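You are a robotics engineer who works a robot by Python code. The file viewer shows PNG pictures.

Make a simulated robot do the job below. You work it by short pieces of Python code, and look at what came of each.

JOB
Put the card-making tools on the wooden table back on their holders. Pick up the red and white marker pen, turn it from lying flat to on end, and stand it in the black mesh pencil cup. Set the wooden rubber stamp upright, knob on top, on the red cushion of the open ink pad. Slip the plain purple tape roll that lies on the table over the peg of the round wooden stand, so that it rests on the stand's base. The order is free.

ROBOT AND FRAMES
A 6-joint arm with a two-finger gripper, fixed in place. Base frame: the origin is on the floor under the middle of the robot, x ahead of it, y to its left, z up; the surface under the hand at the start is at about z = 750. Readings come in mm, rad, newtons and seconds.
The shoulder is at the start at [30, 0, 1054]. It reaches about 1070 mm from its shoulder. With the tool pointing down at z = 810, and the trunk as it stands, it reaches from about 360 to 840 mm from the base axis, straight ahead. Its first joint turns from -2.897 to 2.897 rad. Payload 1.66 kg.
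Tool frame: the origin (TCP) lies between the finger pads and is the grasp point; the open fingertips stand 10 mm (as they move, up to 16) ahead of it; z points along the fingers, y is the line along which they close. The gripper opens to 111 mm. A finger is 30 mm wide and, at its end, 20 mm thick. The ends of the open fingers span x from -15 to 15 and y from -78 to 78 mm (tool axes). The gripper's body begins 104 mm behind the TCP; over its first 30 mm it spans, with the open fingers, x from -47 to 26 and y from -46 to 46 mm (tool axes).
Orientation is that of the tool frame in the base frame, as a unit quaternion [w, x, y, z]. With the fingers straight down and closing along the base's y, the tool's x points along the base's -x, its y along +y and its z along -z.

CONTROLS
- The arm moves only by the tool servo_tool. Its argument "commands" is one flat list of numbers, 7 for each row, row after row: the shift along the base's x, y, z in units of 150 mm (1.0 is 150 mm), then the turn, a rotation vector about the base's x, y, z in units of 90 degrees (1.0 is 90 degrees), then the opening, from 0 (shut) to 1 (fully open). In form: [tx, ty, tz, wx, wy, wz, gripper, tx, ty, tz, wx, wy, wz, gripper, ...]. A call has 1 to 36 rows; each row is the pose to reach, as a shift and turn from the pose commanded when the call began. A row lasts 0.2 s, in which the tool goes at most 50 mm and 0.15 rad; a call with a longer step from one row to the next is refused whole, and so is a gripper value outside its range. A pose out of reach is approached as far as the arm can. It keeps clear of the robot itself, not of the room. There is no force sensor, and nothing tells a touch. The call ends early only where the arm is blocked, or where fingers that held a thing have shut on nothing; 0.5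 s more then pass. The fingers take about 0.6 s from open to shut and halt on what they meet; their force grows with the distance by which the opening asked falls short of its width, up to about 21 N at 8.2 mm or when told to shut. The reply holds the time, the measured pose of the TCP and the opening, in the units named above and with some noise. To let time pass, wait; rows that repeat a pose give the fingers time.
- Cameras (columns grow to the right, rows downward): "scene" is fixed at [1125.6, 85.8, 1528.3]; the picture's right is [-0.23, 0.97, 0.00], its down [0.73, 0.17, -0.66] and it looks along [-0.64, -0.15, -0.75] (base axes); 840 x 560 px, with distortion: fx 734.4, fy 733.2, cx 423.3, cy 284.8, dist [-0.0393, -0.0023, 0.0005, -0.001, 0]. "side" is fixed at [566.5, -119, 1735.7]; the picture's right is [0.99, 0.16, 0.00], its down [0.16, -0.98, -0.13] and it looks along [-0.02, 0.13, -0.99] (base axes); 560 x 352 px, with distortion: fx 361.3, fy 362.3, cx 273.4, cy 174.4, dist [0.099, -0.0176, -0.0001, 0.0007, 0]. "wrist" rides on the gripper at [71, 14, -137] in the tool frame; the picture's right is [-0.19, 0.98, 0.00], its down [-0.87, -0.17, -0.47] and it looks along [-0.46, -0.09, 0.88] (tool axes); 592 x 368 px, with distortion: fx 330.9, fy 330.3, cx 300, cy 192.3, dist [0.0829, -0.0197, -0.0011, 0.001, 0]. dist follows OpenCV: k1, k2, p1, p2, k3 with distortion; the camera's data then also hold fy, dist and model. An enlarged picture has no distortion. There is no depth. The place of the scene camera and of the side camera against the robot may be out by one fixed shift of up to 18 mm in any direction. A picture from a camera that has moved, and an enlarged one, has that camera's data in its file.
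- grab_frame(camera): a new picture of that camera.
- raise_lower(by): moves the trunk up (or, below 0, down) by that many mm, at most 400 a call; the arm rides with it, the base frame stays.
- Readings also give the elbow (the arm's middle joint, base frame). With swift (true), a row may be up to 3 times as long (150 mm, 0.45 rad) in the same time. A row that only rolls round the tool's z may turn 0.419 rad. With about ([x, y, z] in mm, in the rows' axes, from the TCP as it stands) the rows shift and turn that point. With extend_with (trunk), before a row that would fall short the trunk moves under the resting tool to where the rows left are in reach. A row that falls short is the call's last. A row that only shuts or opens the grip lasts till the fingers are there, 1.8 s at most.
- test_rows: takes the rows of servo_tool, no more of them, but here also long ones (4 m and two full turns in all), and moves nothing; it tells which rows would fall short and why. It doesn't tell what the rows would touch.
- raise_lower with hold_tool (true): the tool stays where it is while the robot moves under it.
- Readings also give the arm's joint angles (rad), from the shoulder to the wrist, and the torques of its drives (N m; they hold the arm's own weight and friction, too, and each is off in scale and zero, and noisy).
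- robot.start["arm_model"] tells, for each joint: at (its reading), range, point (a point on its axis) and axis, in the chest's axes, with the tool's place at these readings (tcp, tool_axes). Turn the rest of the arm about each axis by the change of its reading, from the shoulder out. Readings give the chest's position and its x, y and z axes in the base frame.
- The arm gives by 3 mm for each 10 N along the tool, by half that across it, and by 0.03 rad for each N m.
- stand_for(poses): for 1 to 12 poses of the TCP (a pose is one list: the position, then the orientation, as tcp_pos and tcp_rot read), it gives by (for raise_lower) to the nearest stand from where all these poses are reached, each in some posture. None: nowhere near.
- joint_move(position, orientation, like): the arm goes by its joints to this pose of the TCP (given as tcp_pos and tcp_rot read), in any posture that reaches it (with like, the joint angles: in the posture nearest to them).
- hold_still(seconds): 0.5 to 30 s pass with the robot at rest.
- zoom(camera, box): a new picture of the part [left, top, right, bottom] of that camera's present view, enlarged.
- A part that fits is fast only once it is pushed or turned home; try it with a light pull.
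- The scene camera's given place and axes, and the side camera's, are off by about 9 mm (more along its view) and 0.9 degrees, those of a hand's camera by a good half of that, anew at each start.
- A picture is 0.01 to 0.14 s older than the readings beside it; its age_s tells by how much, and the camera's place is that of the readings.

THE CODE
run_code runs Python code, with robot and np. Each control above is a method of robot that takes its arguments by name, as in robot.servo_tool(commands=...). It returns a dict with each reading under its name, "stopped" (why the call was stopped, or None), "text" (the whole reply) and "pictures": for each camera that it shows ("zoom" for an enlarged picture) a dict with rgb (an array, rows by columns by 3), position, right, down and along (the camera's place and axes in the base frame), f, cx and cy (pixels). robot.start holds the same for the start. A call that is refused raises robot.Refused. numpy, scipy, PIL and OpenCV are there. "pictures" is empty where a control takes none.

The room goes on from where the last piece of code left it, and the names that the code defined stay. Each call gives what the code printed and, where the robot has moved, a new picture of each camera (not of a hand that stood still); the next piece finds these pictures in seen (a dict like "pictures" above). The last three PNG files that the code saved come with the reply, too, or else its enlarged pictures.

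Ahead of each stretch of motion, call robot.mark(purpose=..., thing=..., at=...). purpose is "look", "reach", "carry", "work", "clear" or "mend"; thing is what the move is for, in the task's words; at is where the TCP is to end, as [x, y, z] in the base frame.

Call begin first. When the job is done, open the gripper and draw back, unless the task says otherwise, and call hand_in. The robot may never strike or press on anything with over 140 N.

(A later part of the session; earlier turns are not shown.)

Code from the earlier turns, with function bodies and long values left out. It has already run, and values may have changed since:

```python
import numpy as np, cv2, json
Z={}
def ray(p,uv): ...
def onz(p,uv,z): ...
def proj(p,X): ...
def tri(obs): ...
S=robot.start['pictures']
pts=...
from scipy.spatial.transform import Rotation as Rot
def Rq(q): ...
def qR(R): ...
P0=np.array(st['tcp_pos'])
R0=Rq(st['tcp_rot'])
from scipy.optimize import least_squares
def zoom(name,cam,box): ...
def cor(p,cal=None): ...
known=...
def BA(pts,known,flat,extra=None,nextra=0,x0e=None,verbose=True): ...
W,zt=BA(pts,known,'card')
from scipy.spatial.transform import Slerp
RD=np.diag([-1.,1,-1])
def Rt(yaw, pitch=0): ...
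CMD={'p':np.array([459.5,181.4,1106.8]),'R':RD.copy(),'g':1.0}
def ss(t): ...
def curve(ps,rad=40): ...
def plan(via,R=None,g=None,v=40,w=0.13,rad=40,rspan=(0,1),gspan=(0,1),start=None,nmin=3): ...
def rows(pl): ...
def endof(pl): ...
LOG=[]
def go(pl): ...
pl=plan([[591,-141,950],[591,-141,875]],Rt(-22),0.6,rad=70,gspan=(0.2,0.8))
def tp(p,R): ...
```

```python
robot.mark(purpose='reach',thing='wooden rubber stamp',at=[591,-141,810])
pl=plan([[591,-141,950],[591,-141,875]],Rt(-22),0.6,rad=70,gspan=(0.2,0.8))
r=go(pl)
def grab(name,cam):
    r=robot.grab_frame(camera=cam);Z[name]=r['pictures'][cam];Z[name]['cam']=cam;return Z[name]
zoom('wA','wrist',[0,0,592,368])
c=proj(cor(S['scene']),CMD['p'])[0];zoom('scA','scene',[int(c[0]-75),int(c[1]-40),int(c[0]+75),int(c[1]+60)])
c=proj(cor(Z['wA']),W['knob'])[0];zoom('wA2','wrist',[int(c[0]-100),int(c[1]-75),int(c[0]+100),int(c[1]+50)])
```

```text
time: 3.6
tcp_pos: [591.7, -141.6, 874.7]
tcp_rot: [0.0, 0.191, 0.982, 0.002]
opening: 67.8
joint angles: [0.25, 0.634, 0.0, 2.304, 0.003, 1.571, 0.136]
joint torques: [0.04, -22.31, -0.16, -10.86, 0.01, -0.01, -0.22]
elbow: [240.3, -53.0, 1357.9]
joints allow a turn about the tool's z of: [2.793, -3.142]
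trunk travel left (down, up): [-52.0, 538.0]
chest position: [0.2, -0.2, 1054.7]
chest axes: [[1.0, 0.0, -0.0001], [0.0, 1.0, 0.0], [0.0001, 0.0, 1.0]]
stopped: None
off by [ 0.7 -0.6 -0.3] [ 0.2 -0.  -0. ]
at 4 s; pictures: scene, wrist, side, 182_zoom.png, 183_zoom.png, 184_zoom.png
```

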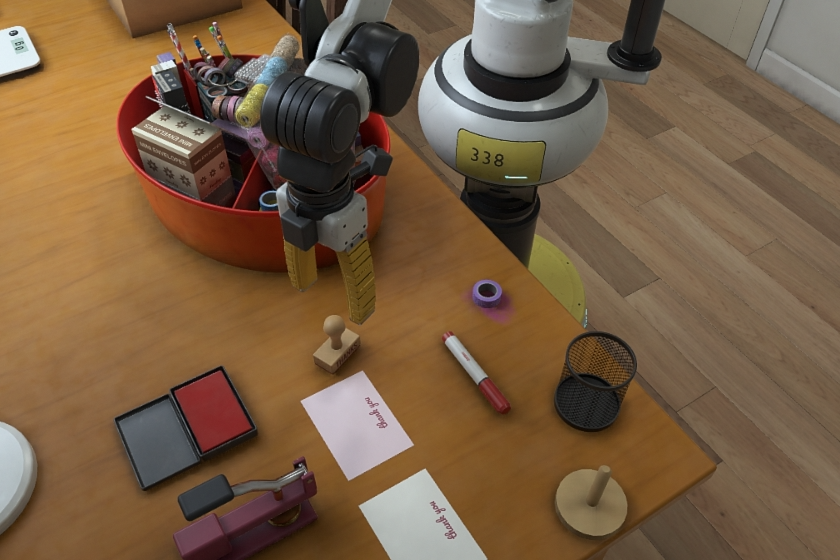

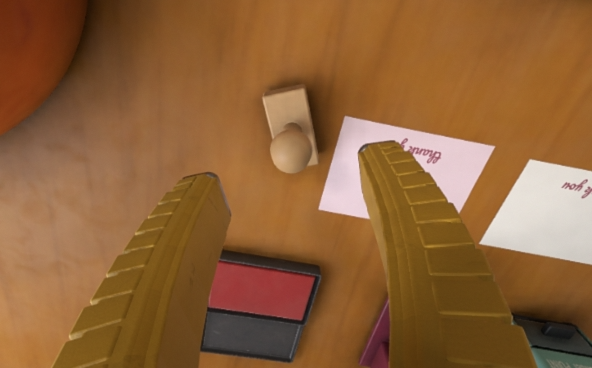

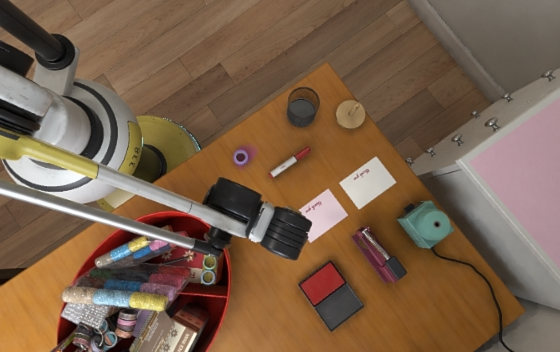

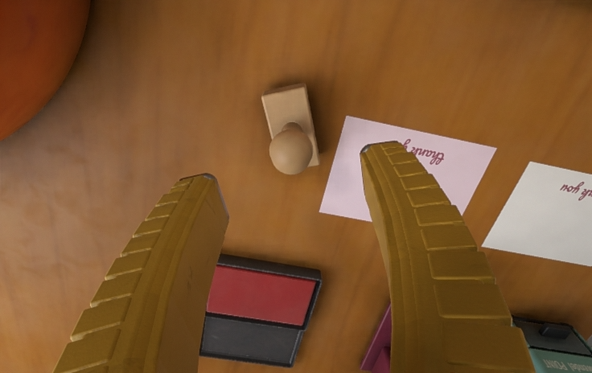

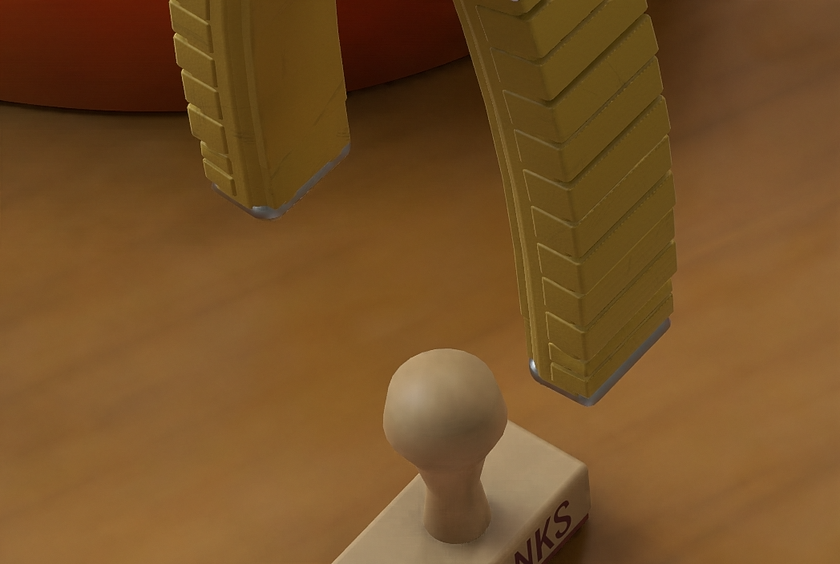

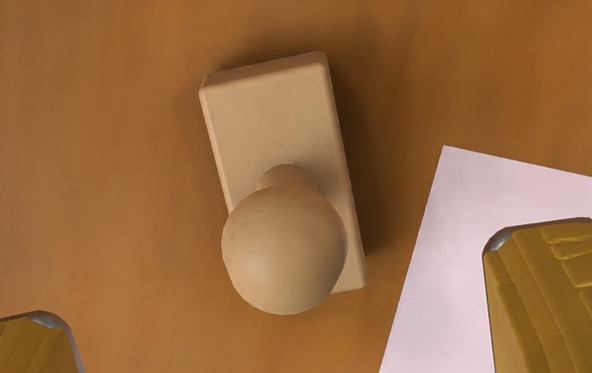

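```python
PA=np.array(r['tcp_pos']);RA=Rq(r['tcp_rot'])
pts['knob'].append((Z['wA2'],(284,249.5)))
pts['card1'].append((Z['wA2'],(443.5,145)))
pts['card2'].append((Z['wA'],(319,211.5)))
pts['card4'].append((Z['wA'],(496.5,148.5)))
pts['cardB1'].append((Z['wA'],(530,161.5)))
pts['cardB4'].append((Z['wA'],(481.5,246.5)))
pts['st2'].append((Z['wA2'],(366,287)))
pts['st3'].append((Z['wA2'],(326,62)))
pts['pad4'].append((Z['wA'],(314,281)))
pts['pad3'].append((Z['wA'],(302,325)))
known+=[(Z['scA'],(274,218),PA+RA@[-14,-35,14],1.5),(Z['scA'],(350,150),PA+RA@[14,-35,14],1.5),(Z['scA'],(532,376),PA+RA@[-14,35,14],1.5),
        (Z['wA2'],(490,238),PA+RA@[14,35,14],1.5),(Z['wA2'],(58,316),PA+RA@[14,-35,14],1.5)]
W,zt=BA(pts,known,'card')
for p,uv,X,s in known: print(uv,proj(cor(p),X)[0])
```

```text
scene [-0.5 -5.6 -5.3] [0.18, 0.6, -0.17] sd [4.4 4.2 3.1]
side [-0.1  3.4 -4.5] [-0.43, -0.17, -0.35] sd [4.6 4.9 3.1]
wrist [ 4.1 -5.5  0.1] [-0.16, 0.28, -0.24] sd [1.1 1.3 1.4]
shift [-0.4 -2.   4.5] table 747.2 +- 1.6 cost 23.9 89
tape top [447.8  28.8 759.8] [1.3 1.2 2.1] [0.0, 0.7, 0.7]
mk tail [536.3 -10.3 756.6] [1.3 1.2 1.9] [0.9, 0.6, 0.4]
mk cap [630.2  83.6 754.3] [1.6 1.3 2.1] [0.8, 1.1, 1.0]
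cup top [592.8 182.5 838.9] [1.5 1.3 1.8] [0.1, 0.8, 0.7]
peg top [729.2 197.4 835.2] [1.8 1.4 1.8] [0.1, 0.2, 0.1]
stand [729.1 197.3 756.3] [1.8 1.5 2. ] [0.5, 0.6, 0.1]
card1 [ 610.2 -106.3  747.2] [1.1 0.9 1.6] [0.1, 0.2, 0.1]
card2 [ 673.1 -169.1  747.3] [1.2 1.  1.6] [0.1, 0.2, 0.2]
card3 [762.7 -78.6 747.3] [1.3 1.2 1.6] [0.4, 0.5, 0.4]
knob [ 593.1 -145.   807. ] [1.1 0.9 1.8] [0.1, 0.3, 0.3]
pad1 [ 660.3 -278.4  759.6] [1.5 1.4 2.6] [0.5, 0.5]
pad2 [ 704.4 -321.8  761.6] [1.5 1.5 2.6] [0.1, 0.1]
pad3 [ 774.4 -251.9  760.7] [1.5 1.3 2.1] [0.6, 0.9, 0.7]
pad4 [ 730.4 -208.9  760.2] [1.4 1.3 2. ] [0.2, 1.2, 1.0]
card4 [699.7 -16.7 747.3] [1.4 1.1 1.6] [0.3, 0.5, 0.7, 0.2]
cardB1 [726.7   3.4 747.2] [1.4 1.2 1.6] [0.7, 0.5, 0.8, 0.2]
cardB2 [816.2  93.7 747.2] [1.9 1.5 1.6] [0.3, 0.3]
cardB3 [878.9  31.7 747.3] [1.9 1.6 1.6] [0.1, 0.1]
cardB4 [789.3 -59.2 747.3] [1.5 1.3 1.6] [0.4, 0.4, 0.3, 0.3]
st1 [ 615.1 -170.   767. ] [1.2 1.  2.2] [0.0, 0.0]
st2 [ 626.2 -141.7  767.3] [1.1 1.  1.9] [0.2, 0.3, 0.2]
st3 [ 571.6 -119.9  766.9] [1.1 1.  2. ] [0.1, 0.2, 0.2]
(80, 388) [ 91.3 387. ]
(700, 477) [679.8 469. ]
(253, 316) [257.  312.3]
(77, 189) [ 84.8 199.2]
(516, 117) [498.1 128.8]
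(274, 218) [275.2 225.1]
(350, 150) [359.3 146.5]
(532, 376) [527.8 370.9]
(490, 238) [489.5 233.7]
(58, 316) [ 66.3 307.7]
at 4 s; pictures: none, as the robot has not moved
```

```python
known[0]=(Z['scf'],(80,388),P0+R0@[-13,-70,7],3);known[1]=(Z['scf'],(700,477),P0+R0@[-13,70,7],3)
known[3]=(Z['wrf'],(77,189),P0+R0@[14,-70,8],3);known[4]=(Z['wrf'],(516,117),P0+R0@[14,70,8],3)
W,zt=BA(pts,known,'card',verbose=False);print(W['knob'],(W['st1']+W['st3'])/2)
G=np.array([593.2,-145,803.5])
robot.mark(purpose='reach',thing='wooden rubber stamp',at=G.tolist())
pl=plan([G],v=25)
pl.append((G,CMD['R'],0.0))
r=go(pl)
zoom('scB','scene',[270,285,405,380]);zoom('wB','wrist',[190,90,400,230])
```

```text
scene [-1.1 -5.2 -5.2] [0.21, 0.64, -0.18] sd [4.3 4.2 2.8]
side [-0.2  3.8 -4.6] [-0.41, -0.18, -0.34] sd [4.6 4.9 2.9]
wrist [ 3.9 -5.7 -0. ] [-0.16, 0.29, -0.23] sd [1.1 1.2 1.3]
shift [-0.3 -2.4  4.4] table 747.2 +- 1.5 cost 19.9 89
[ 592.8 -145.1  807. ] [ 593.1 -145.   767. ]
time: 6.3
tcp_pos: [594.0, -145.4, 802.5]
tcp_rot: [0.0, 0.191, 0.982, 0.002]
opening: 14.4
joint angles: [0.255, 0.78, 0.0, 2.457, 0.003, 1.571, 0.131]
joint torques: [0.79, -23.67, -0.37, -9.26, 0.12, -0.02, -0.19]
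elbow: [285.1, -66.5, 1316.6]
joints allow a turn about the tool's z of: [2.793, -3.142]
trunk travel left (down, up): [-52.0, 538.0]
chest position: [0.1, -0.2, 1054.7]
chest axes: [[1.0, 0.0, 0.0], [0.0, 1.0, 0.0], [0.0, 0.0, 1.0]]
stopped: None
off by [ 0.8 -0.4 -1. ] [ 0.2 -0.  -0. ]
at 6 s; pictures: scene, wrist, side, 187_zoom.png, 188_zoom.png
```

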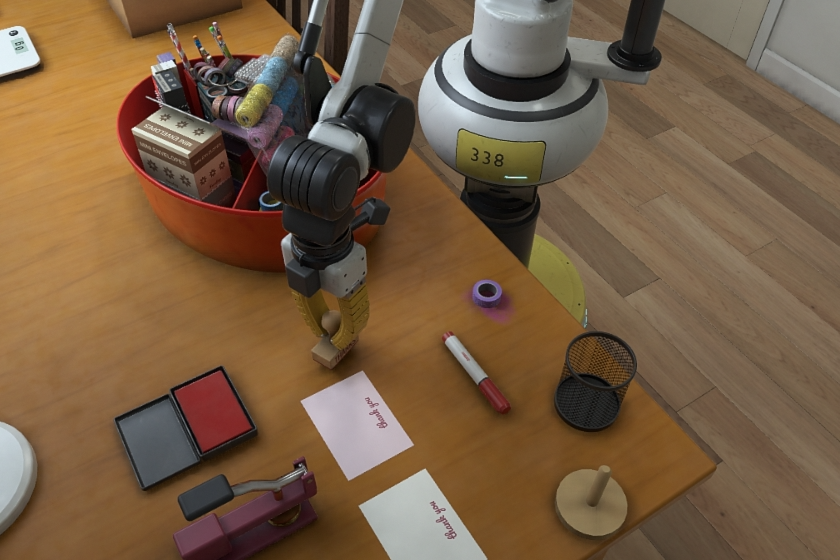

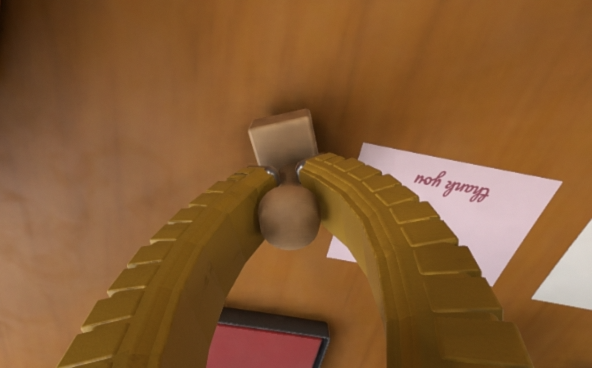

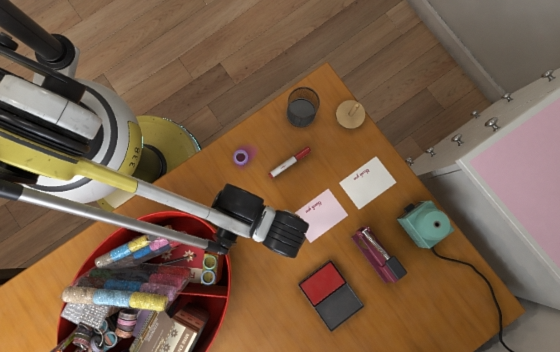

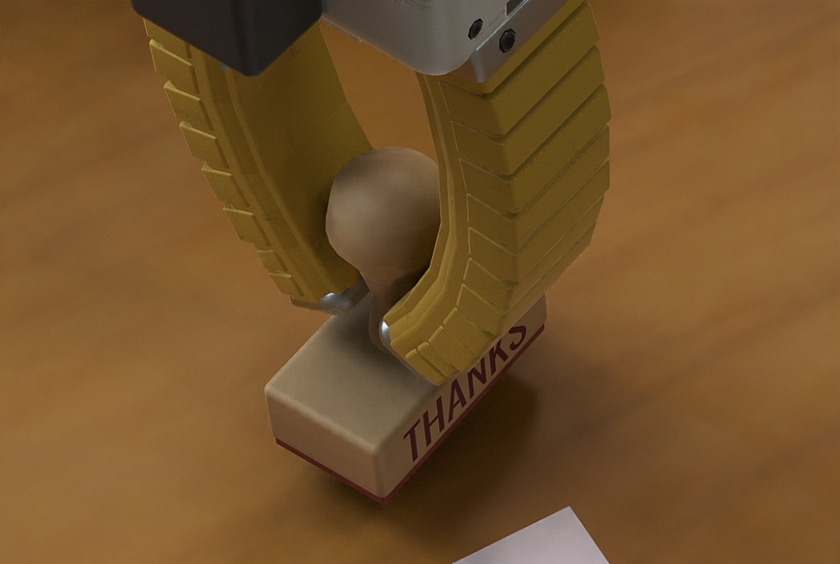

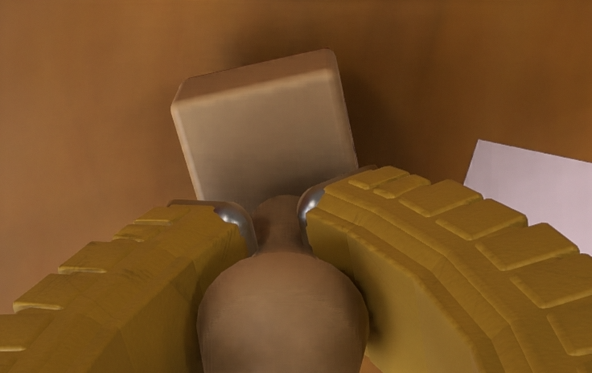

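```python
PB=np.array(r['tcp_pos']);RB=Rq(r['tcp_rot'])
cs=cor(Z['sc_st']);cw=cor(Z['wA2'])
mod=[(onz(cs,(232,441),747.2),'scB',(277,444)),(onz(cs,(366,521),747.2),'scB',(382,504)),(onz(cs,(570,302),747.2),'scB',(544,329)),
     (onz(cs,(218,376),767),'scB',(265,391)),(onz(cs,(357,459),767),'scB',(373,453)),(onz(cs,(378,160),807),'scB',(390,213)),
     (onz(cw,(326,62),767),'wB',(334,68)),(onz(cw,(199,91),767),'wB',(171,107)),(onz(cw,(284,249.5),807),'wB',(284,338))]
c0=np.array([593.1,-145,747.2])
def f(x):
    Rm=Rot.from_rotvec(x[3:]).as_matrix()
    return np.concatenate([proj(cor(Z[k]),c0+x[:3]+Rm@(X-c0))[0]-uv for X,k,uv in mod])
s=least_squares(f,np.zeros(6));print(s.x[:3],np.degrees(s.x[3:]),s.fun)
for m in mod: print(m[0])
zoom('sc_pad','scene',[150,355,280,470]);zoom('si_pad','side',[290,252,370,332])
```

```text
[-0.1 -1.3  9.5] [-0.   0.2  0.3] [-0.5 -3.1  1.4 -0.   1.   0.6  0.2 -1.9  3.1  1.5  1.9  3.6  0.1  4.2
 -0.2  1.7 -3.6 -1.4]
[ 614.4 -169.7  747.2]
[ 625.  -142.   747.2]
[ 571.9 -121.   747.2]
[ 614.9 -170.   767. ]
[ 625.9 -141.6  767. ]
[ 592.9 -145.   807. ]
[ 571.3 -119.7  767. ]
[ 560.4 -149.2  767. ]
[ 593.1 -145.2  807. ]
at 6 s; pictures: 190_zoom.png, 191_zoom.png
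```

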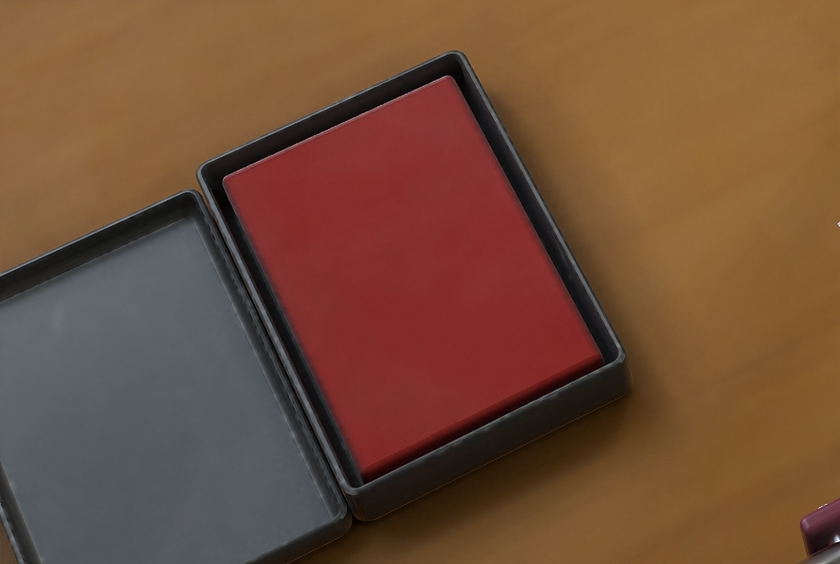

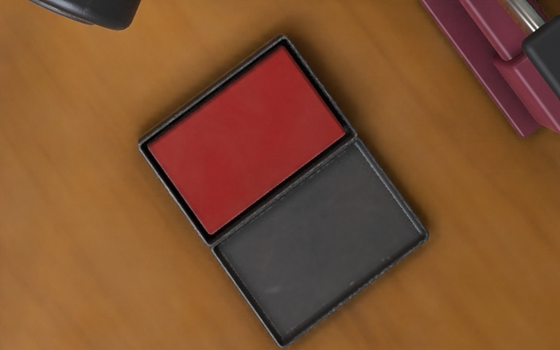

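```python
pts['pad1']=[(Z['sc_pad'],(450,74)),(Z['si_pad'],(146,147))]
pts['pad2']=[(Z['sc_pad'],(222,179)),(Z['si_pad'],(211,237))]
pts['pad3']=[(Z['sc_pad'],(362,471)),(Z['si_pad'],(348,134)),(Z['wA'],(302,325))]
pts['pad4']=[(Z['sc_pad'],(598,350)),(Z['si_pad'],(283,44)),(Z['wA'],(314,281))]
pts['card1'].append((Z['wB'],(479,139)))
W,zt=BA(pts,known,'card',verbose=False)
pd=np.array([W['pad%d'%i] for i in(1,2,3,4)]);print(pd,pd.mean(0))
d=pd[3]-pd[0]+pd[2]-pd[1];yawp=np.degrees(np.arctan2(d[1],d[0]));print(yawp)
pc=pd.mean(0)
robot.mark(purpose='carry',thing='wooden rubber stamp',at=[pc[0]-1,pc[1]+1,pc[2]+46])
pl=plan([[593.2,-145,850],[pc[0]-1,pc[1]+1,850],[pc[0]-1,pc[1]+1,pc[2]+46+18]],Rt(yawp),rad=30,rspan=(0.05,0.95),w=0.14)
print(len(pl),robot.test_rows(commands=rows(pl))['text'])
r=go(pl)
zoom('scC','scene',[140,330,290,470]);zoom('wC','wrist',[150,40,430,230])
```

```text
scene [-1.5 -3.7 -5.7] [0.31, 0.67, -0.28] sd [4.4 4.3 2.9]
side [-0.2  5.4 -5. ] [-0.3, -0.2, -0.36] sd [4.7 4.9 2.9]
wrist [ 3.3 -5.4 -0.3] [-0.09, 0.38, -0.27] sd [1.1 1.2 1.4]
shift [ 0.3 -3.   3.9] table 746.9 +- 1.5 cost 27.1 91
[[ 659.8 -279.   758.7]
 [ 704.6 -322.3  760.2]
 [ 774.2 -251.7  761.3]
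 [ 729.6 -208.9  761.2]] [ 717.  -265.5  760.3]
45.26706629684283
17 every row is in reach
time: 10.1
tcp_pos: [716.1, -264.6, 824.4]
tcp_rot: [0.002, -0.384, 0.923, 0.0]
opening: 6.9
joint angles: [0.37, 1.068, 0.0, 2.053, 0.003, 1.567, -1.159]
joint torques: [0.92, -29.94, -0.08, -12.14, 0.07, -0.08, -0.22]
elbow: [334.9, -116.5, 1232.1]
joints allow a turn about the tool's z of: [4.014, -1.745]
trunk travel left (down, up): [-52.0, 538.0]
chest position: [0.2, -0.2, 1054.7]
chest axes: [[1.0, 0.0, -0.0001], [0.0, 1.0, 0.0], [0.0001, 0.0, 1.0]]
stopped: None
off by [ 0.1 -0.1  0.1] [ 0.1 -0.2 -0.1]
at 10 s; pictures: scene, wrist, side, 194_zoom.png, 195_zoom.png
```

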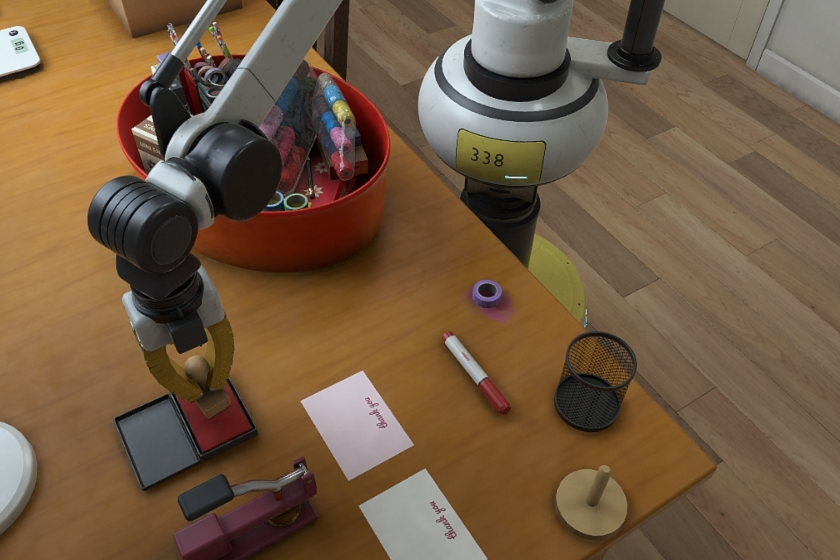

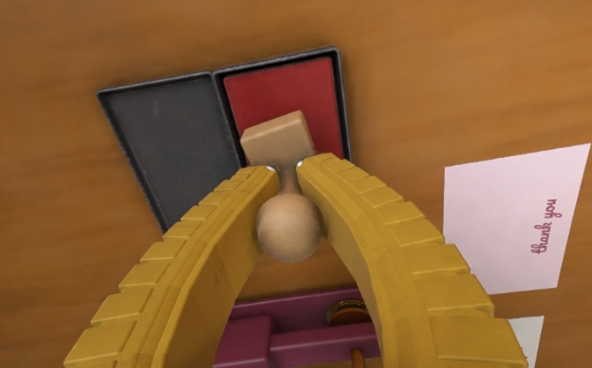

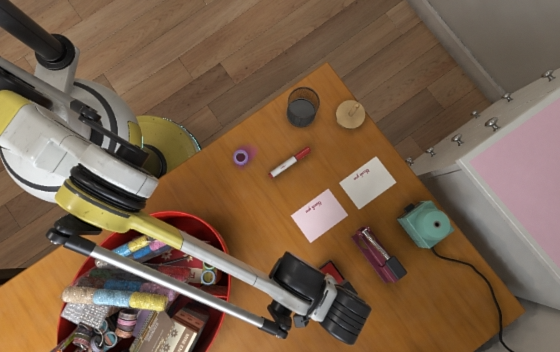

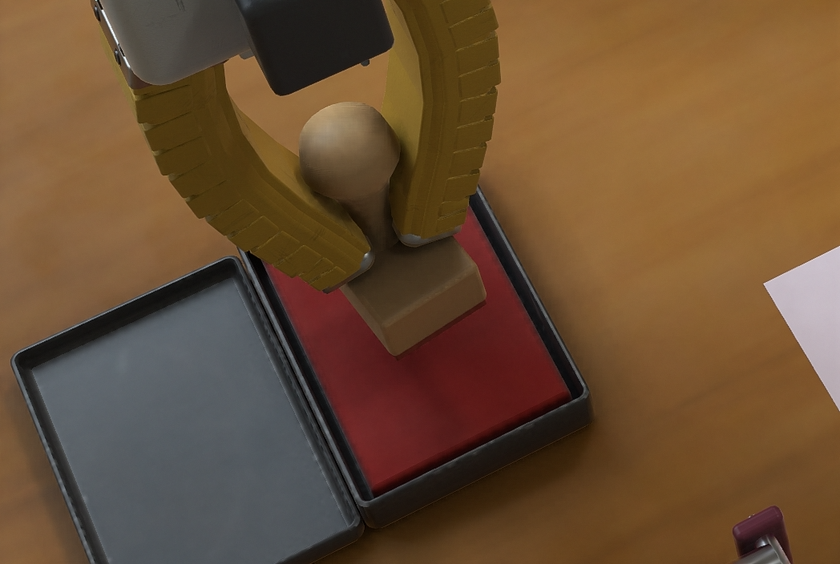

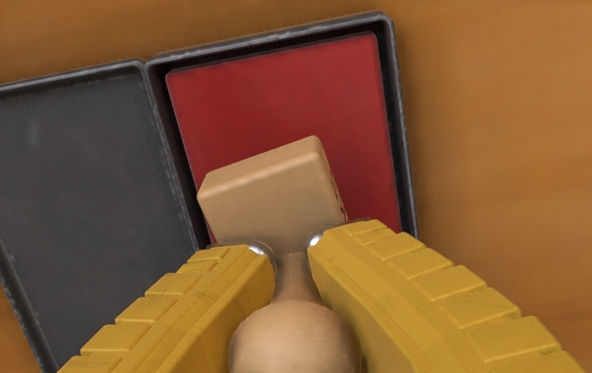

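```python
PC=np.array(r['tcp_pos']);RC=Rq(r['tcp_rot'])
Z['wC0']=dict(seen['wrist'],cam='wrist')
pts['pad1'].append((Z['wC'],(376,32)));pts['pad2'].append((Z['wC'],(165,73)))
pts['card2'].append((Z['wC0'],(445,167)));pts['card1'].append((Z['wC0'],(590.5,143)));pts['card4'].append((Z['wC0'],(556,287)))
W,zt=BA(pts,known,'card',verbose=False)
pd=np.array([W['pad%d'%i] for i in(1,2,3,4)]);print(pd,pd.mean(0))
M=[m[0] for m in mod]
mod2=[(M[0],'scC',(396,358)),(M[1],'scC',(484,304)),(M[3],'scC',(385,327)),(M[4],'scC',(478,269)),(M[5],'scC',(349,152)),
      (M[6],'wC',(323,157)),(M[7],'wC',(197,200)),(M[8],'wC0',(289,228))]
def fitstamp(mod2,x0):
    def f(x):
        Rm=Rot.from_rotvec(x[3:]).as_matrix()
        return np.concatenate([proj(cor(Z[k]),x[:3]+Rm@(X-c0))[0]-uv for X,k,uv in mod2])
    s=least_squares(f,x0);Rm=Rot.from_rotvec(s.x[3:]).as_matrix()
    print('sole',s.x[:3],'up',np.round(Rm[:,2],3).tolist(),'tilt',np.degrees(np.arccos(Rm[2,2])),'yaw',np.degrees(np.arctan2(Rm[1,0],Rm[0,0]))-22,s.fun)
    return s.x[:3],Rm
so,Rm=fitstamp(mod2,np.r_[716,-265,780,0,0,1.17])
cn=np.array([M[0],M[1],M[2],M[0]+M[2]-M[1]]);print(so+(cn-c0)@Rm.T)
zoom('scC2','scene',[170,345,260,430]);zoom('wC2','wrist',[200,95,380,275])
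```

```text
scene [-1.7 -3.8 -5.7] [0.29, 0.65, -0.21] sd [4.2 4.2 2. ]
side [-0.3  5.9 -5.3] [-0.31, -0.18, -0.29] sd [4.6 5.  2.5]
wrist [ 2.7 -5.  -0.1] [-0.09, 0.38, -0.21] sd [0.8 1.1 1.3]
shift [ 0.3 -3.3  4. ] table 746.6 +- 1.6 cost 28.1 101
[[ 660.  -279.7  759.1]
 [ 704.2 -323.4  759.5]
 [ 774.3 -252.7  761.2]
 [ 729.7 -209.7  761.1]] [ 717.1 -266.4  760.2]
sole [ 716.7 -266.1  788. ] up [0.008, 0.009, 1.0] tilt 0.6736065637566895 yaw 53.094352859790675 [ 0.6  2.5  0.9 -0.7 -1.7 -0.7 -2.2 -1.4  0.1  0.9 -1.5 -1.2  2.2  0.2
  2.2  1.6]
[[ 746.1 -251.8  787.6]
 [ 722.1 -234.5  787.6]
 [ 688.1 -280.4  788.3]
 [ 712.2 -297.7  788.3]]
at 10 s; pictures: 197_zoom.png, 198_zoom.png
```

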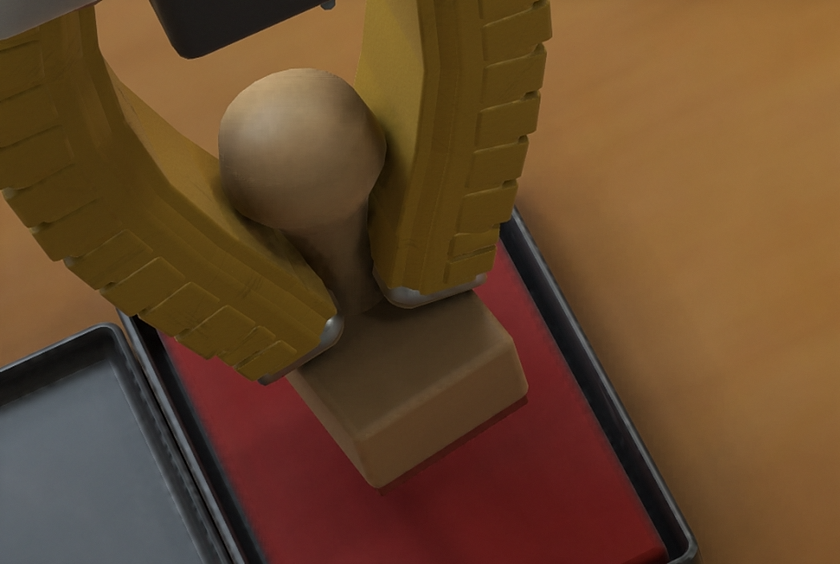

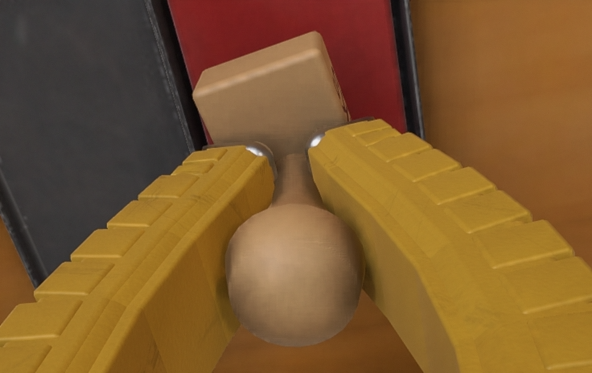

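```python
T=np.array([716.4,-264.8,797.6])
robot.mark(purpose='carry',thing='wooden rubber stamp',at=T.tolist())
r=go(plan([T],Rt(yawp-7.5),v=10))
robot.mark(purpose='clear',thing='wooden rubber stamp',at=[716.4,-264.8,880])
r=go([(T,CMD['R'],0.6)])
zoom('scD','scene',[150,345,280,470]);zoom('wD','wrist',[150,40,430,260])
```

```text
time: 11.2
tcp_pos: [715.9, -264.2, 798.8]
tcp_rot: [-0.001, -0.324, 0.946, 0.0]
opening: 6.9
joint angles: [0.368, 1.114, 0.0, 2.091, 0.0, 1.573, -1.026]
joint torques: [0.58, -28.81, -0.02, -11.54, 0.06, -0.03, -0.19]
elbow: [342.0, -119.7, 1218.9]
joints allow a turn about the tool's z of: [4.014, -1.92]
trunk travel left (down, up): [-52.0, 538.0]
chest position: [-0.2, -0.1, 1054.7]
chest axes: [[1.0, 0.0, 0.0004], [0.0, 1.0, -0.0001], [-0.0004, 0.0001, 1.0]]
stopped: None
off by [-0.5  0.6  1.2] [-0.   0.1  0. ]
time: 12.3
tcp_pos: [716.1, -263.8, 796.9]
tcp_rot: [0.0, -0.323, 0.946, 0.0]
opening: 67.3
joint angles: [0.367, 1.114, 0.0, 2.094, 0.0, 1.571, -1.025]
joint torques: [1.18, -30.05, -0.12, -11.8, 0.01, -0.09, -0.26]
elbow: [345.0, -121.1, 1220.2]
joints allow a turn about the tool's z of: [4.014, -1.92]
trunk travel left (down, up): [-52.0, 538.0]
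chest position: [0.1, -0.2, 1054.7]
chest axes: [[1.0, 0.0, 0.0001], [0.0, 1.0, 0.0], [-0.0001, 0.0, 1.0]]
stopped: None
off by [-0.3  1.  -0.7] [ 0.   0.  -0.1]
at 12 s; pictures: scene, wrist, side, 201_zoom.png, 202_zoom.png
```

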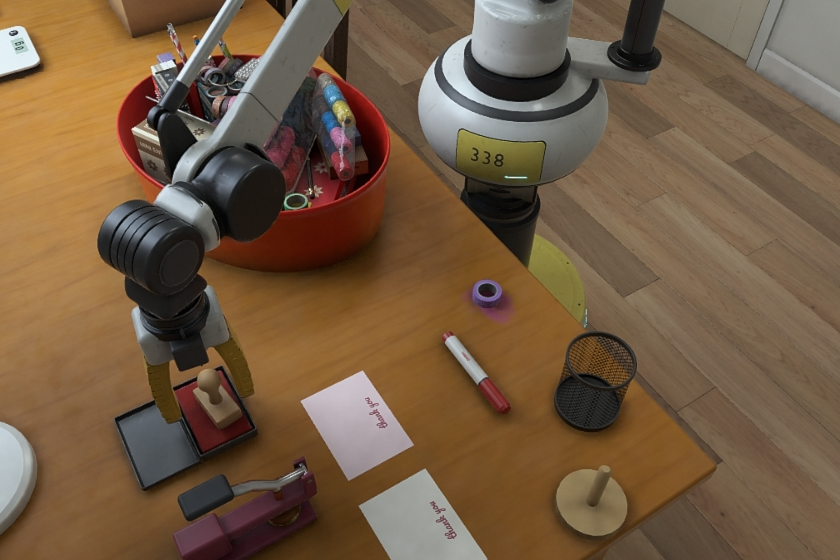

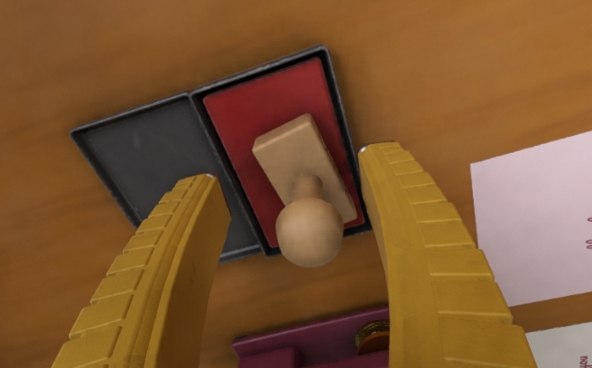

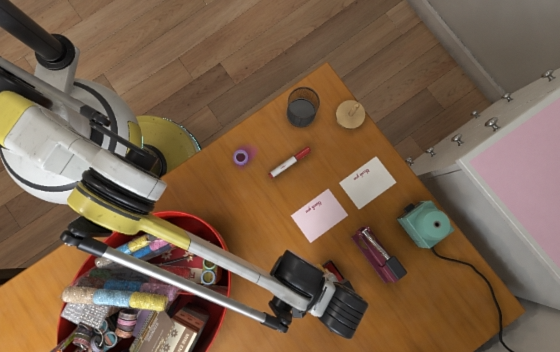

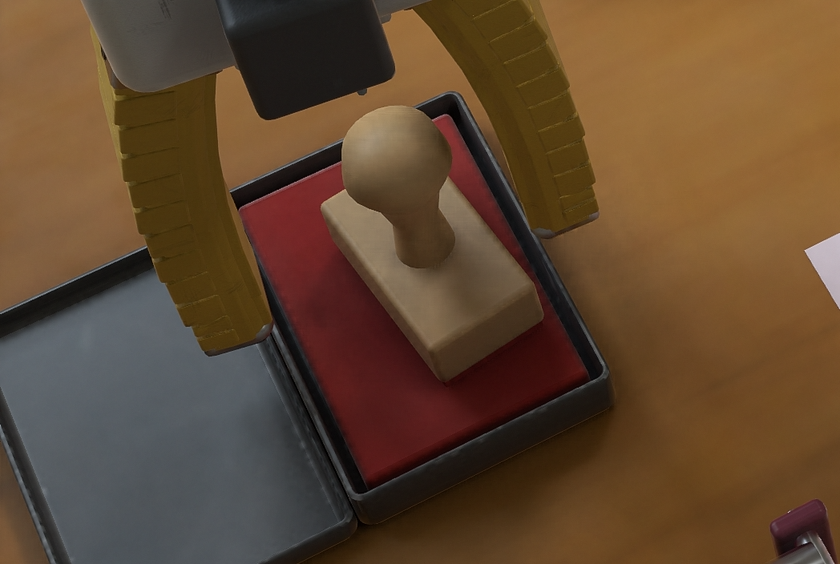

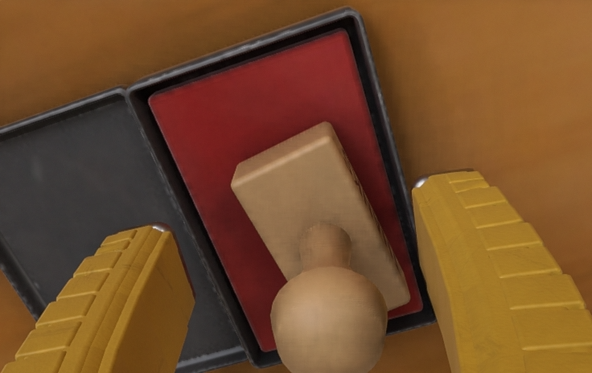

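```python
PD=np.array(r['tcp_pos']);RDm=Rq(r['tcp_rot'])
Z['wD0']=dict(seen['wrist'],cam='wrist')
print(W['tape top'])
tx,ty=W['tape top'][:2]
robot.mark(purpose='reach',thing='purple tape roll',at=[tx,ty,765])
pl=plan([[716.4,-264.8,885],[tx,ty,870],[tx,ty,800]],Rt(15),rad=[42,50],rspan=(0.12,0.95))
print(len(pl),robot.test_rows(commands=rows(pl))['text'])
r=go(pl)
PE=np.array(r['tcp_pos']);RE=Rq(r['tcp_rot'])
zoom('scE2','scene',[150,345,280,470]);zoom('scE','scene',[430,240,550,320]);zoom('wE','wrist',[170,70,410,220])
```

```text
[447.5  28.5 759.9]
19 every row is in reach
time: 16.6
tcp_pos: [446.9, 29.1, 800.4]
tcp_rot: [0.002, -0.13, 0.992, 0.001]
opening: 67.3
joint angles: [-0.068, 0.548, 0.0, 2.779, 0.0, 1.569, -0.195]
joint torques: [0.73, -16.72, -0.1, -5.61, 0.06, 0.04, -0.24]
elbow: [224.3, 11.9, 1372.7]
joints allow a turn about the tool's z of: [3.142, -2.793]
trunk travel left (down, up): [-52.0, 538.0]
chest position: [0.1, -0.2, 1054.7]
chest axes: [[1.0, 0.0, 0.0], [0.0, 1.0, 0.0], [0.0, 0.0, 1.0]]
stopped: None
off by [-0.6  0.6  0.4] [ 0.1 -0.2 -0.1]
at 17 s; pictures: scene, wrist, side, 206_zoom.png, 207_zoom.png, 208_zoom.png
```

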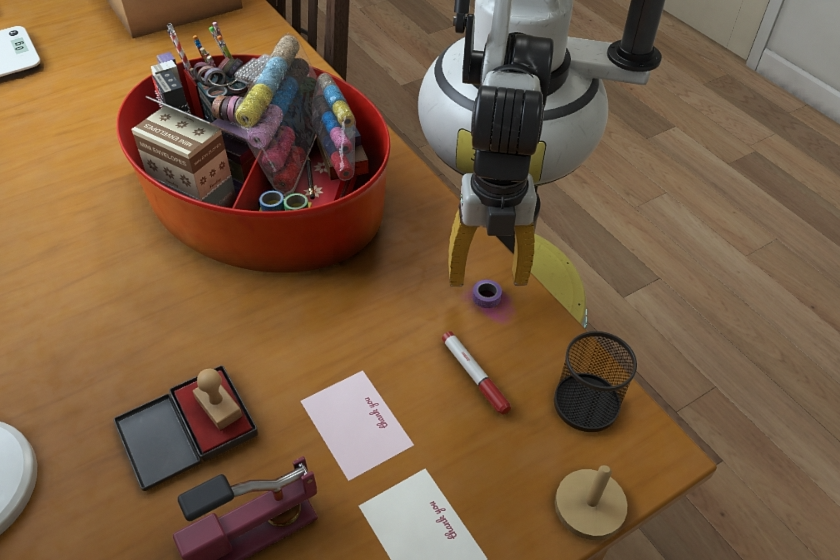

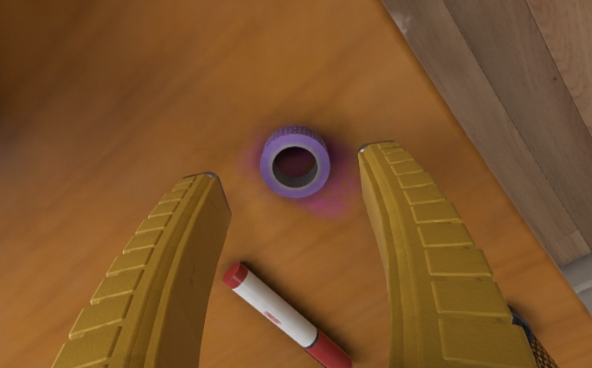

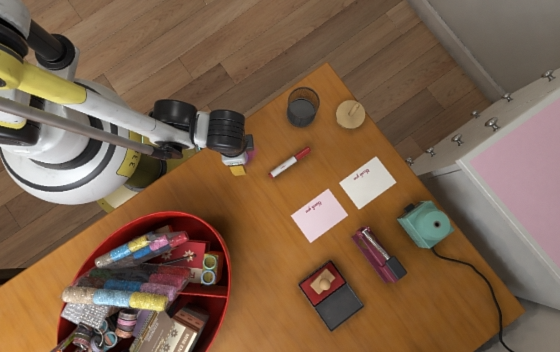

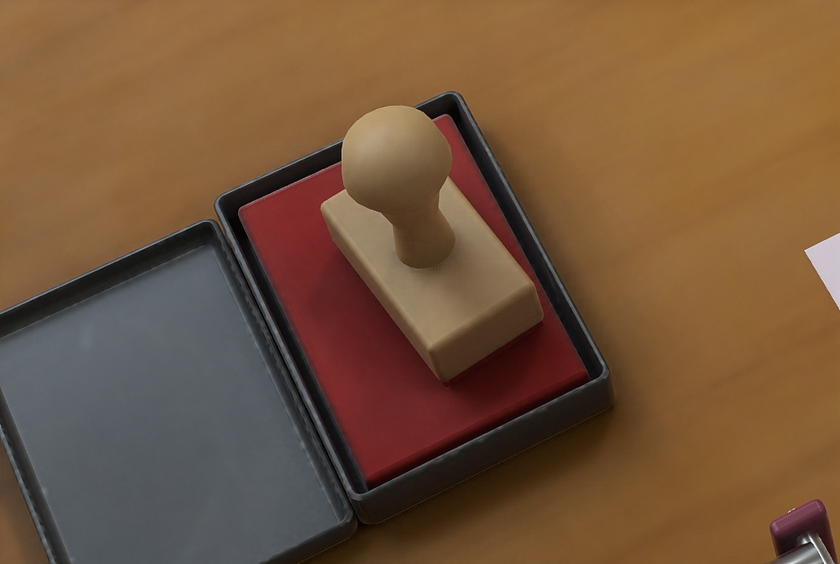

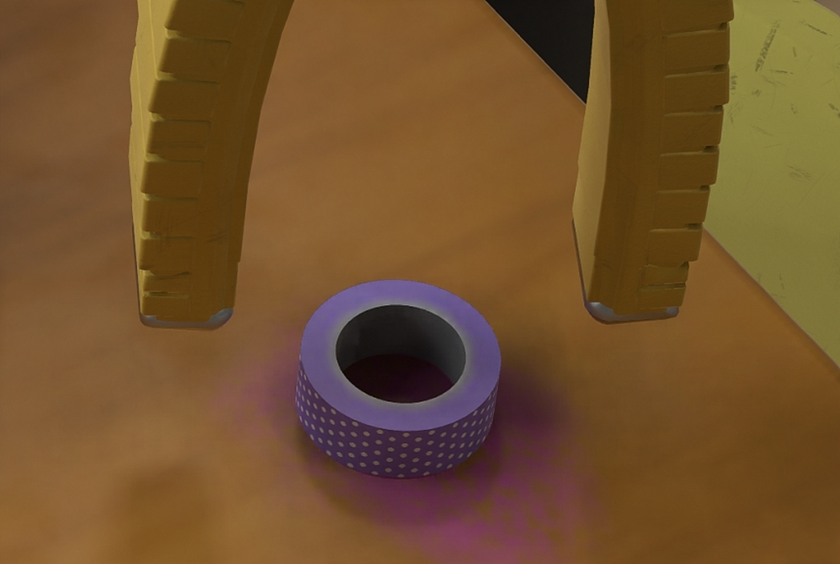

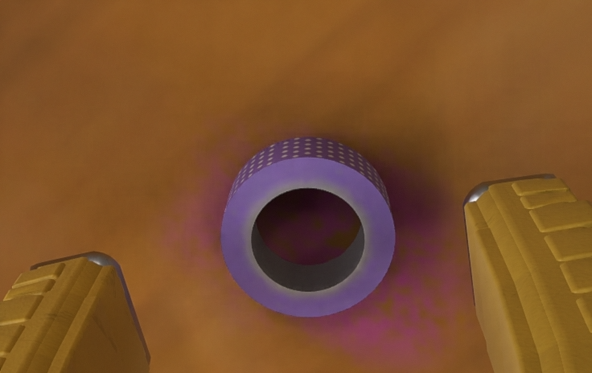

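```python
Z['wE0']=dict(seen['wrist'],cam='wrist')
pts['tape top'].append((Z['wE'],(308.7,241.3)))
pts['pad1'].append((Z['wD'],(346,29)));pts['pad2'].append((Z['wD'],(148,98)))
pts['card2'].append((Z['wD0'],(470.5,163.5)));pts['card3'].append((Z['wD0'],(485,310)))
pts['card3'].pop()
known+=[(Z['scE'],(226,324),PE+RE@[-14,-35,14],1.5),(Z['scE'],(595,318),PE+RE@[-14,35,14],1.5)]
W,zt=BA(pts,known,'card')
for p,uv,X,s in known: print(uv,proj(cor(p),X)[0])
# tape height from the scene zoom
cs=cor(Z['sc_tp']);zt_top=W['tape top'][2]
a=onz(cs,(418,361),zt_top);print('near top',a,'centre',onz(cs,(418,242),zt_top),'L/R',np.linalg.norm(onz(cs,(263,236),zt_top)-onz(cs,(573,251),zt_top)),np.linalg.norm(onz(cs,(317,237),zt_top)-onz(cs,(519,246),zt_top)))
for h in(14,15,16): print(h,proj(cs,a-[0,0,h]))
zoom('siE','side',[215,135,275,180])
print(proj(cor(Z['siE']),[PE+RE@[x,-52,14] for x in(-15,15)]))
```

```text
scene [-3.4 -2.8 -7.1] [0.37, 0.76, -0.18] sd [4.  4.1 1.7]
side [ 0.2  6.  -6.2] [-0.29, -0.19, -0.23] sd [4.5 4.8 2.2]
wrist [ 3.1 -4.7 -0.3] [-0.12, 0.35, -0.18] sd [0.7 0.9 1.1]
shift [ 1.2 -4.   4.2] table 747.2 +- 1.4 cost 32.7 113
tape top [448.1  28.9 761.4] [0.7 0.7 1.5] [0.2, 0.6, 0.9, 0.3]
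mk tail [536.2 -10.5 757.2] [0.8 0.9 1.7] [0.9, 0.5, 0.4]
mk cap [630.4  83.4 754.6] [1.  0.8 1.9] [0.8, 1.2, 1.0]
cup top [593.2 182.4 839.3] [1.  0.8 1.6] [0.1, 0.9, 1.0]
peg top [729.9 197.2 835.2] [1.  0.8 1.7] [0.1, 0.3, 0.3]
stand [729.7 197.1 756.4] [1.  0.9 1.8] [0.6, 0.6, 0.2]
card1 [ 610.  -106.6  747.1] [0.5 0.4 1.4] [0.0, 0.2, 0.6, 0.7, 0.2]
card2 [ 673.  -169.8  747.2] [0.4 0.5 1.4] [0.3, 0.1, 0.4, 0.3, 0.7]
card3 [763.  -79.1 747.2] [0.6 0.6 1.4] [0.4, 0.5, 0.4]
knob [ 593.  -145.7  807.3] [0.7 0.7 1.7] [0.3, 0.4, 0.5]
pad1 [ 660.  -279.8  759.6] [0.6 0.7 2. ] [0.1, 0.5, 0.6, 0.7]
pad2 [ 704.2 -323.6  759.9] [0.7 0.7 2. ] [0.3, 0.6, 0.6, 0.6]
pad3 [ 774.4 -252.8  761.8] [0.8 0.8 2.2] [0.8, 0.8, 0.9]
pad4 [ 729.9 -209.8  761.6] [0.7 1.  1.9] [1.0, 1.7, 0.9]
card4 [699.9 -17.1 747.2] [0.6 0.6 1.4] [0.3, 0.6, 0.7, 0.4, 0.1]
cardB1 [727.1   3.  747.2] [0.7 0.6 1.4] [0.8, 0.5, 0.7, 0.2]
cardB2 [816.8  93.2 747.1] [1.1 0.9 1.4] [0.4, 0.4]
cardB3 [879.4  31.  747.2] [1.  0.9 1.4] [0.2, 0.2]
cardB4 [789.6 -59.8 747.2] [0.7 0.7 1.4] [0.3, 0.4, 0.5, 0.6]
st1 [ 614.9 -170.5  766.9] [0.8 0.7 2. ] [0.0, 0.0]
st2 [ 626.2 -142.3  767.5] [0.6 0.6 1.8] [0.4, 0.4, 0.4]
st3 [ 571.5 -120.4  767.3] [0.7 0.6 1.8] [0.0, 0.0, 0.0]
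(80, 388) [ 79.2 387.3]
(700, 477) [691.2 472.9]
(253, 316) [256.5 311.7]
(77, 189) [ 79.  194.8]
(516, 117) [508.8 120.8]
(274, 218) [278.1 225.9]
(350, 150) [362.  147.6]
(532, 376) [530.7 371.1]
(490, 238) [493.9 229.7]
(58, 316) [ 71.6 304.1]
(226, 324) [240.6 322.2]
(595, 318) [597.9 315.1]
near top [468.2  32.4 761.4] centre [448.3  29.  761.4] L/R 40.054733832106976 26.106833378713173
14 [[409.7 431.1]]
15 [[409.1 436.1]]
16 [[408.5 441. ]]
[[291.4 301.5]
 [203.9 310.2]]
at 17 s; pictures: 210_zoom.png
```

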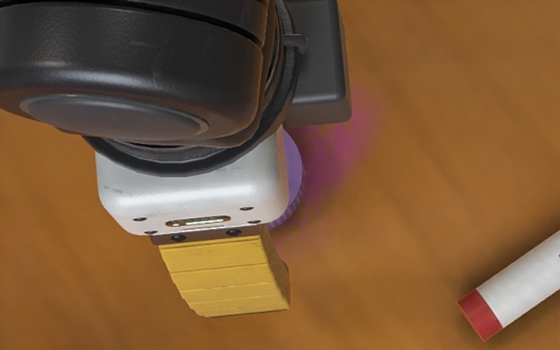

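```python
G=np.array([448.4,29.0,764.8])
robot.mark(purpose='reach',thing='purple tape roll',at=G.tolist())
pl=plan([G],g=0.52,v=14)
pl.append((G,CMD['R'],0.29))
print(robot.test_rows(commands=rows(pl))['text'])
r=go(pl)
PF=np.array(r['tcp_pos']);RF=Rq(r['tcp_rot'])
zoom('scF','scene',[430,240,550,320]);zoom('wF','wrist',[190,110,400,250])
```

```text
every row is in reach
time: 19.1
tcp_pos: [447.4, 27.9, 765.4]
tcp_rot: [0.003, -0.13, 0.992, 0.001]
opening: 36.5
joint angles: [-0.068, 0.661, 0.0, 2.885, 0.002, 1.567, -0.194]
joint torques: [0.54, -17.57, -0.16, -4.52, 0.12, -0.01, -0.14]
elbow: [257.2, 16.0, 1349.8]
joints allow a turn about the tool's z of: [3.142, -2.793]
trunk travel left (down, up): [-52.0, 538.0]
chest position: [-0.1, -0.2, 1054.7]
chest axes: [[1.0, 0.0, 0.0002], [0.0, 1.0, 0.0], [-0.0002, 0.0, 1.0]]
stopped: None
off by [-1.  -1.1  0.6] [ 0.2 -0.3 -0.1]
at 19 s; pictures: scene, wrist, side, 213_zoom.png, 214_zoom.png
```

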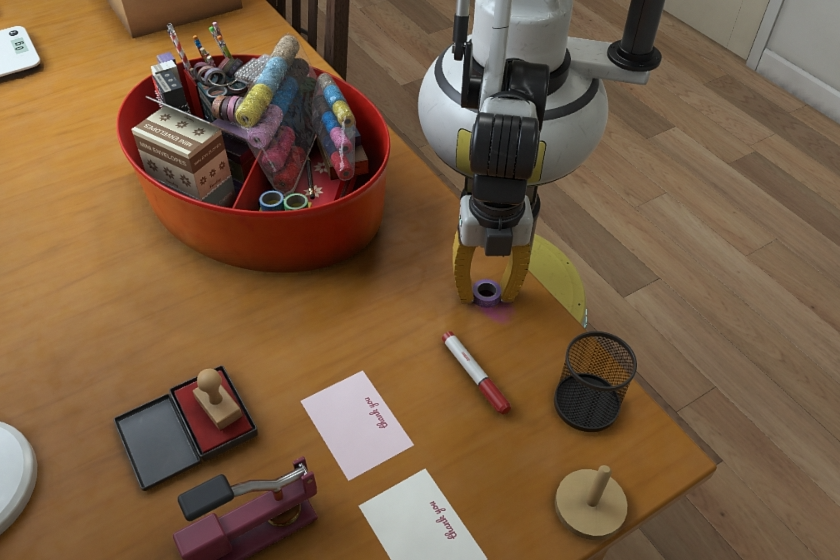

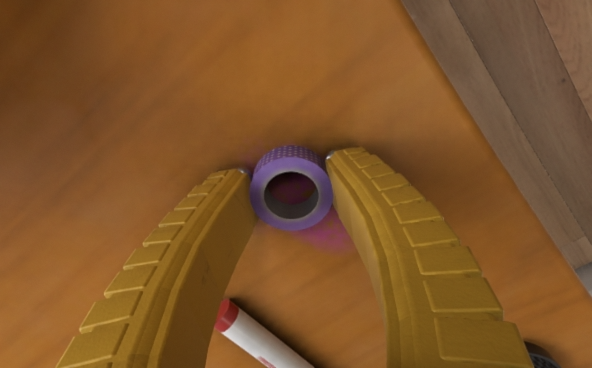

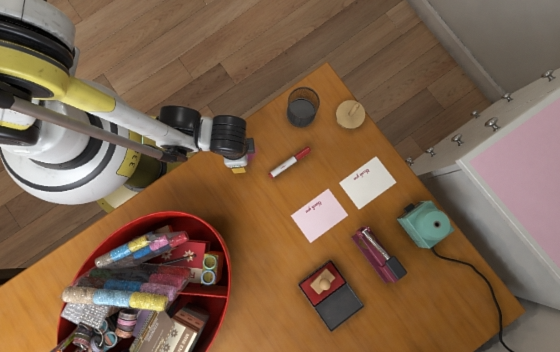

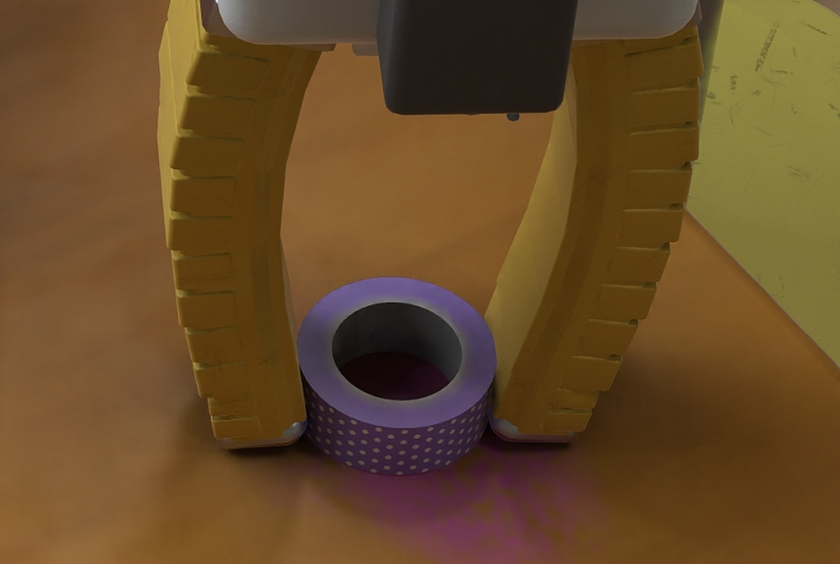

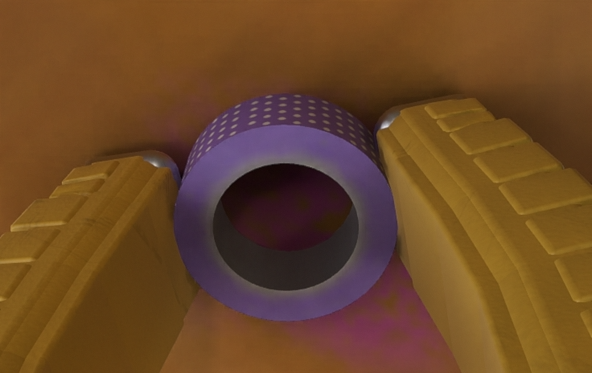

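```python
robot.mark(purpose='carry',thing='purple tape roll',at=[729.8,197.2,777])
pl=plan([[448.4,29,895],[729.8,197.2,890],[729.8,197.2,864]],rad=[80,22])
print(len(pl),robot.test_rows(commands=rows(pl))['text'])
r=go(pl)
PG=np.array(r['tcp_pos']);RG=Rq(r['tcp_rot'])
zoom('siG','side',[325,80,395,135]);zoom('scG','scene',[545,420,675,540]);zoom('wG','wrist',[190,70,400,250])
```

```text
16 every row is in reach
time: 22.7
tcp_pos: [728.9, 198.0, 863.3]
tcp_rot: [0.003, -0.13, 0.992, 0.001]
opening: 35.8
joint angles: [-0.276, 0.99, 0.0, 2.009, 0.0, 1.567, 0.012]
joint torques: [0.95, -29.04, -0.03, -12.65, 0.14, 0.04, -0.26]
elbow: [330.6, 83.5, 1258.4]
joints allow a turn about the tool's z of: [2.967, -2.967]
trunk travel left (down, up): [-52.0, 538.0]
chest position: [0.1, -0.2, 1054.7]
chest axes: [[1.0, 0.0, 0.0], [0.0, 1.0, 0.0], [0.0, 0.0, 1.0]]
stopped: None
off by [-0.9  0.8 -0.7] [ 0.2 -0.3 -0.1]
at 23 s; pictures: scene, wrist, side, 218_zoom.png, 219_zoom.png, 220_zoom.png
```

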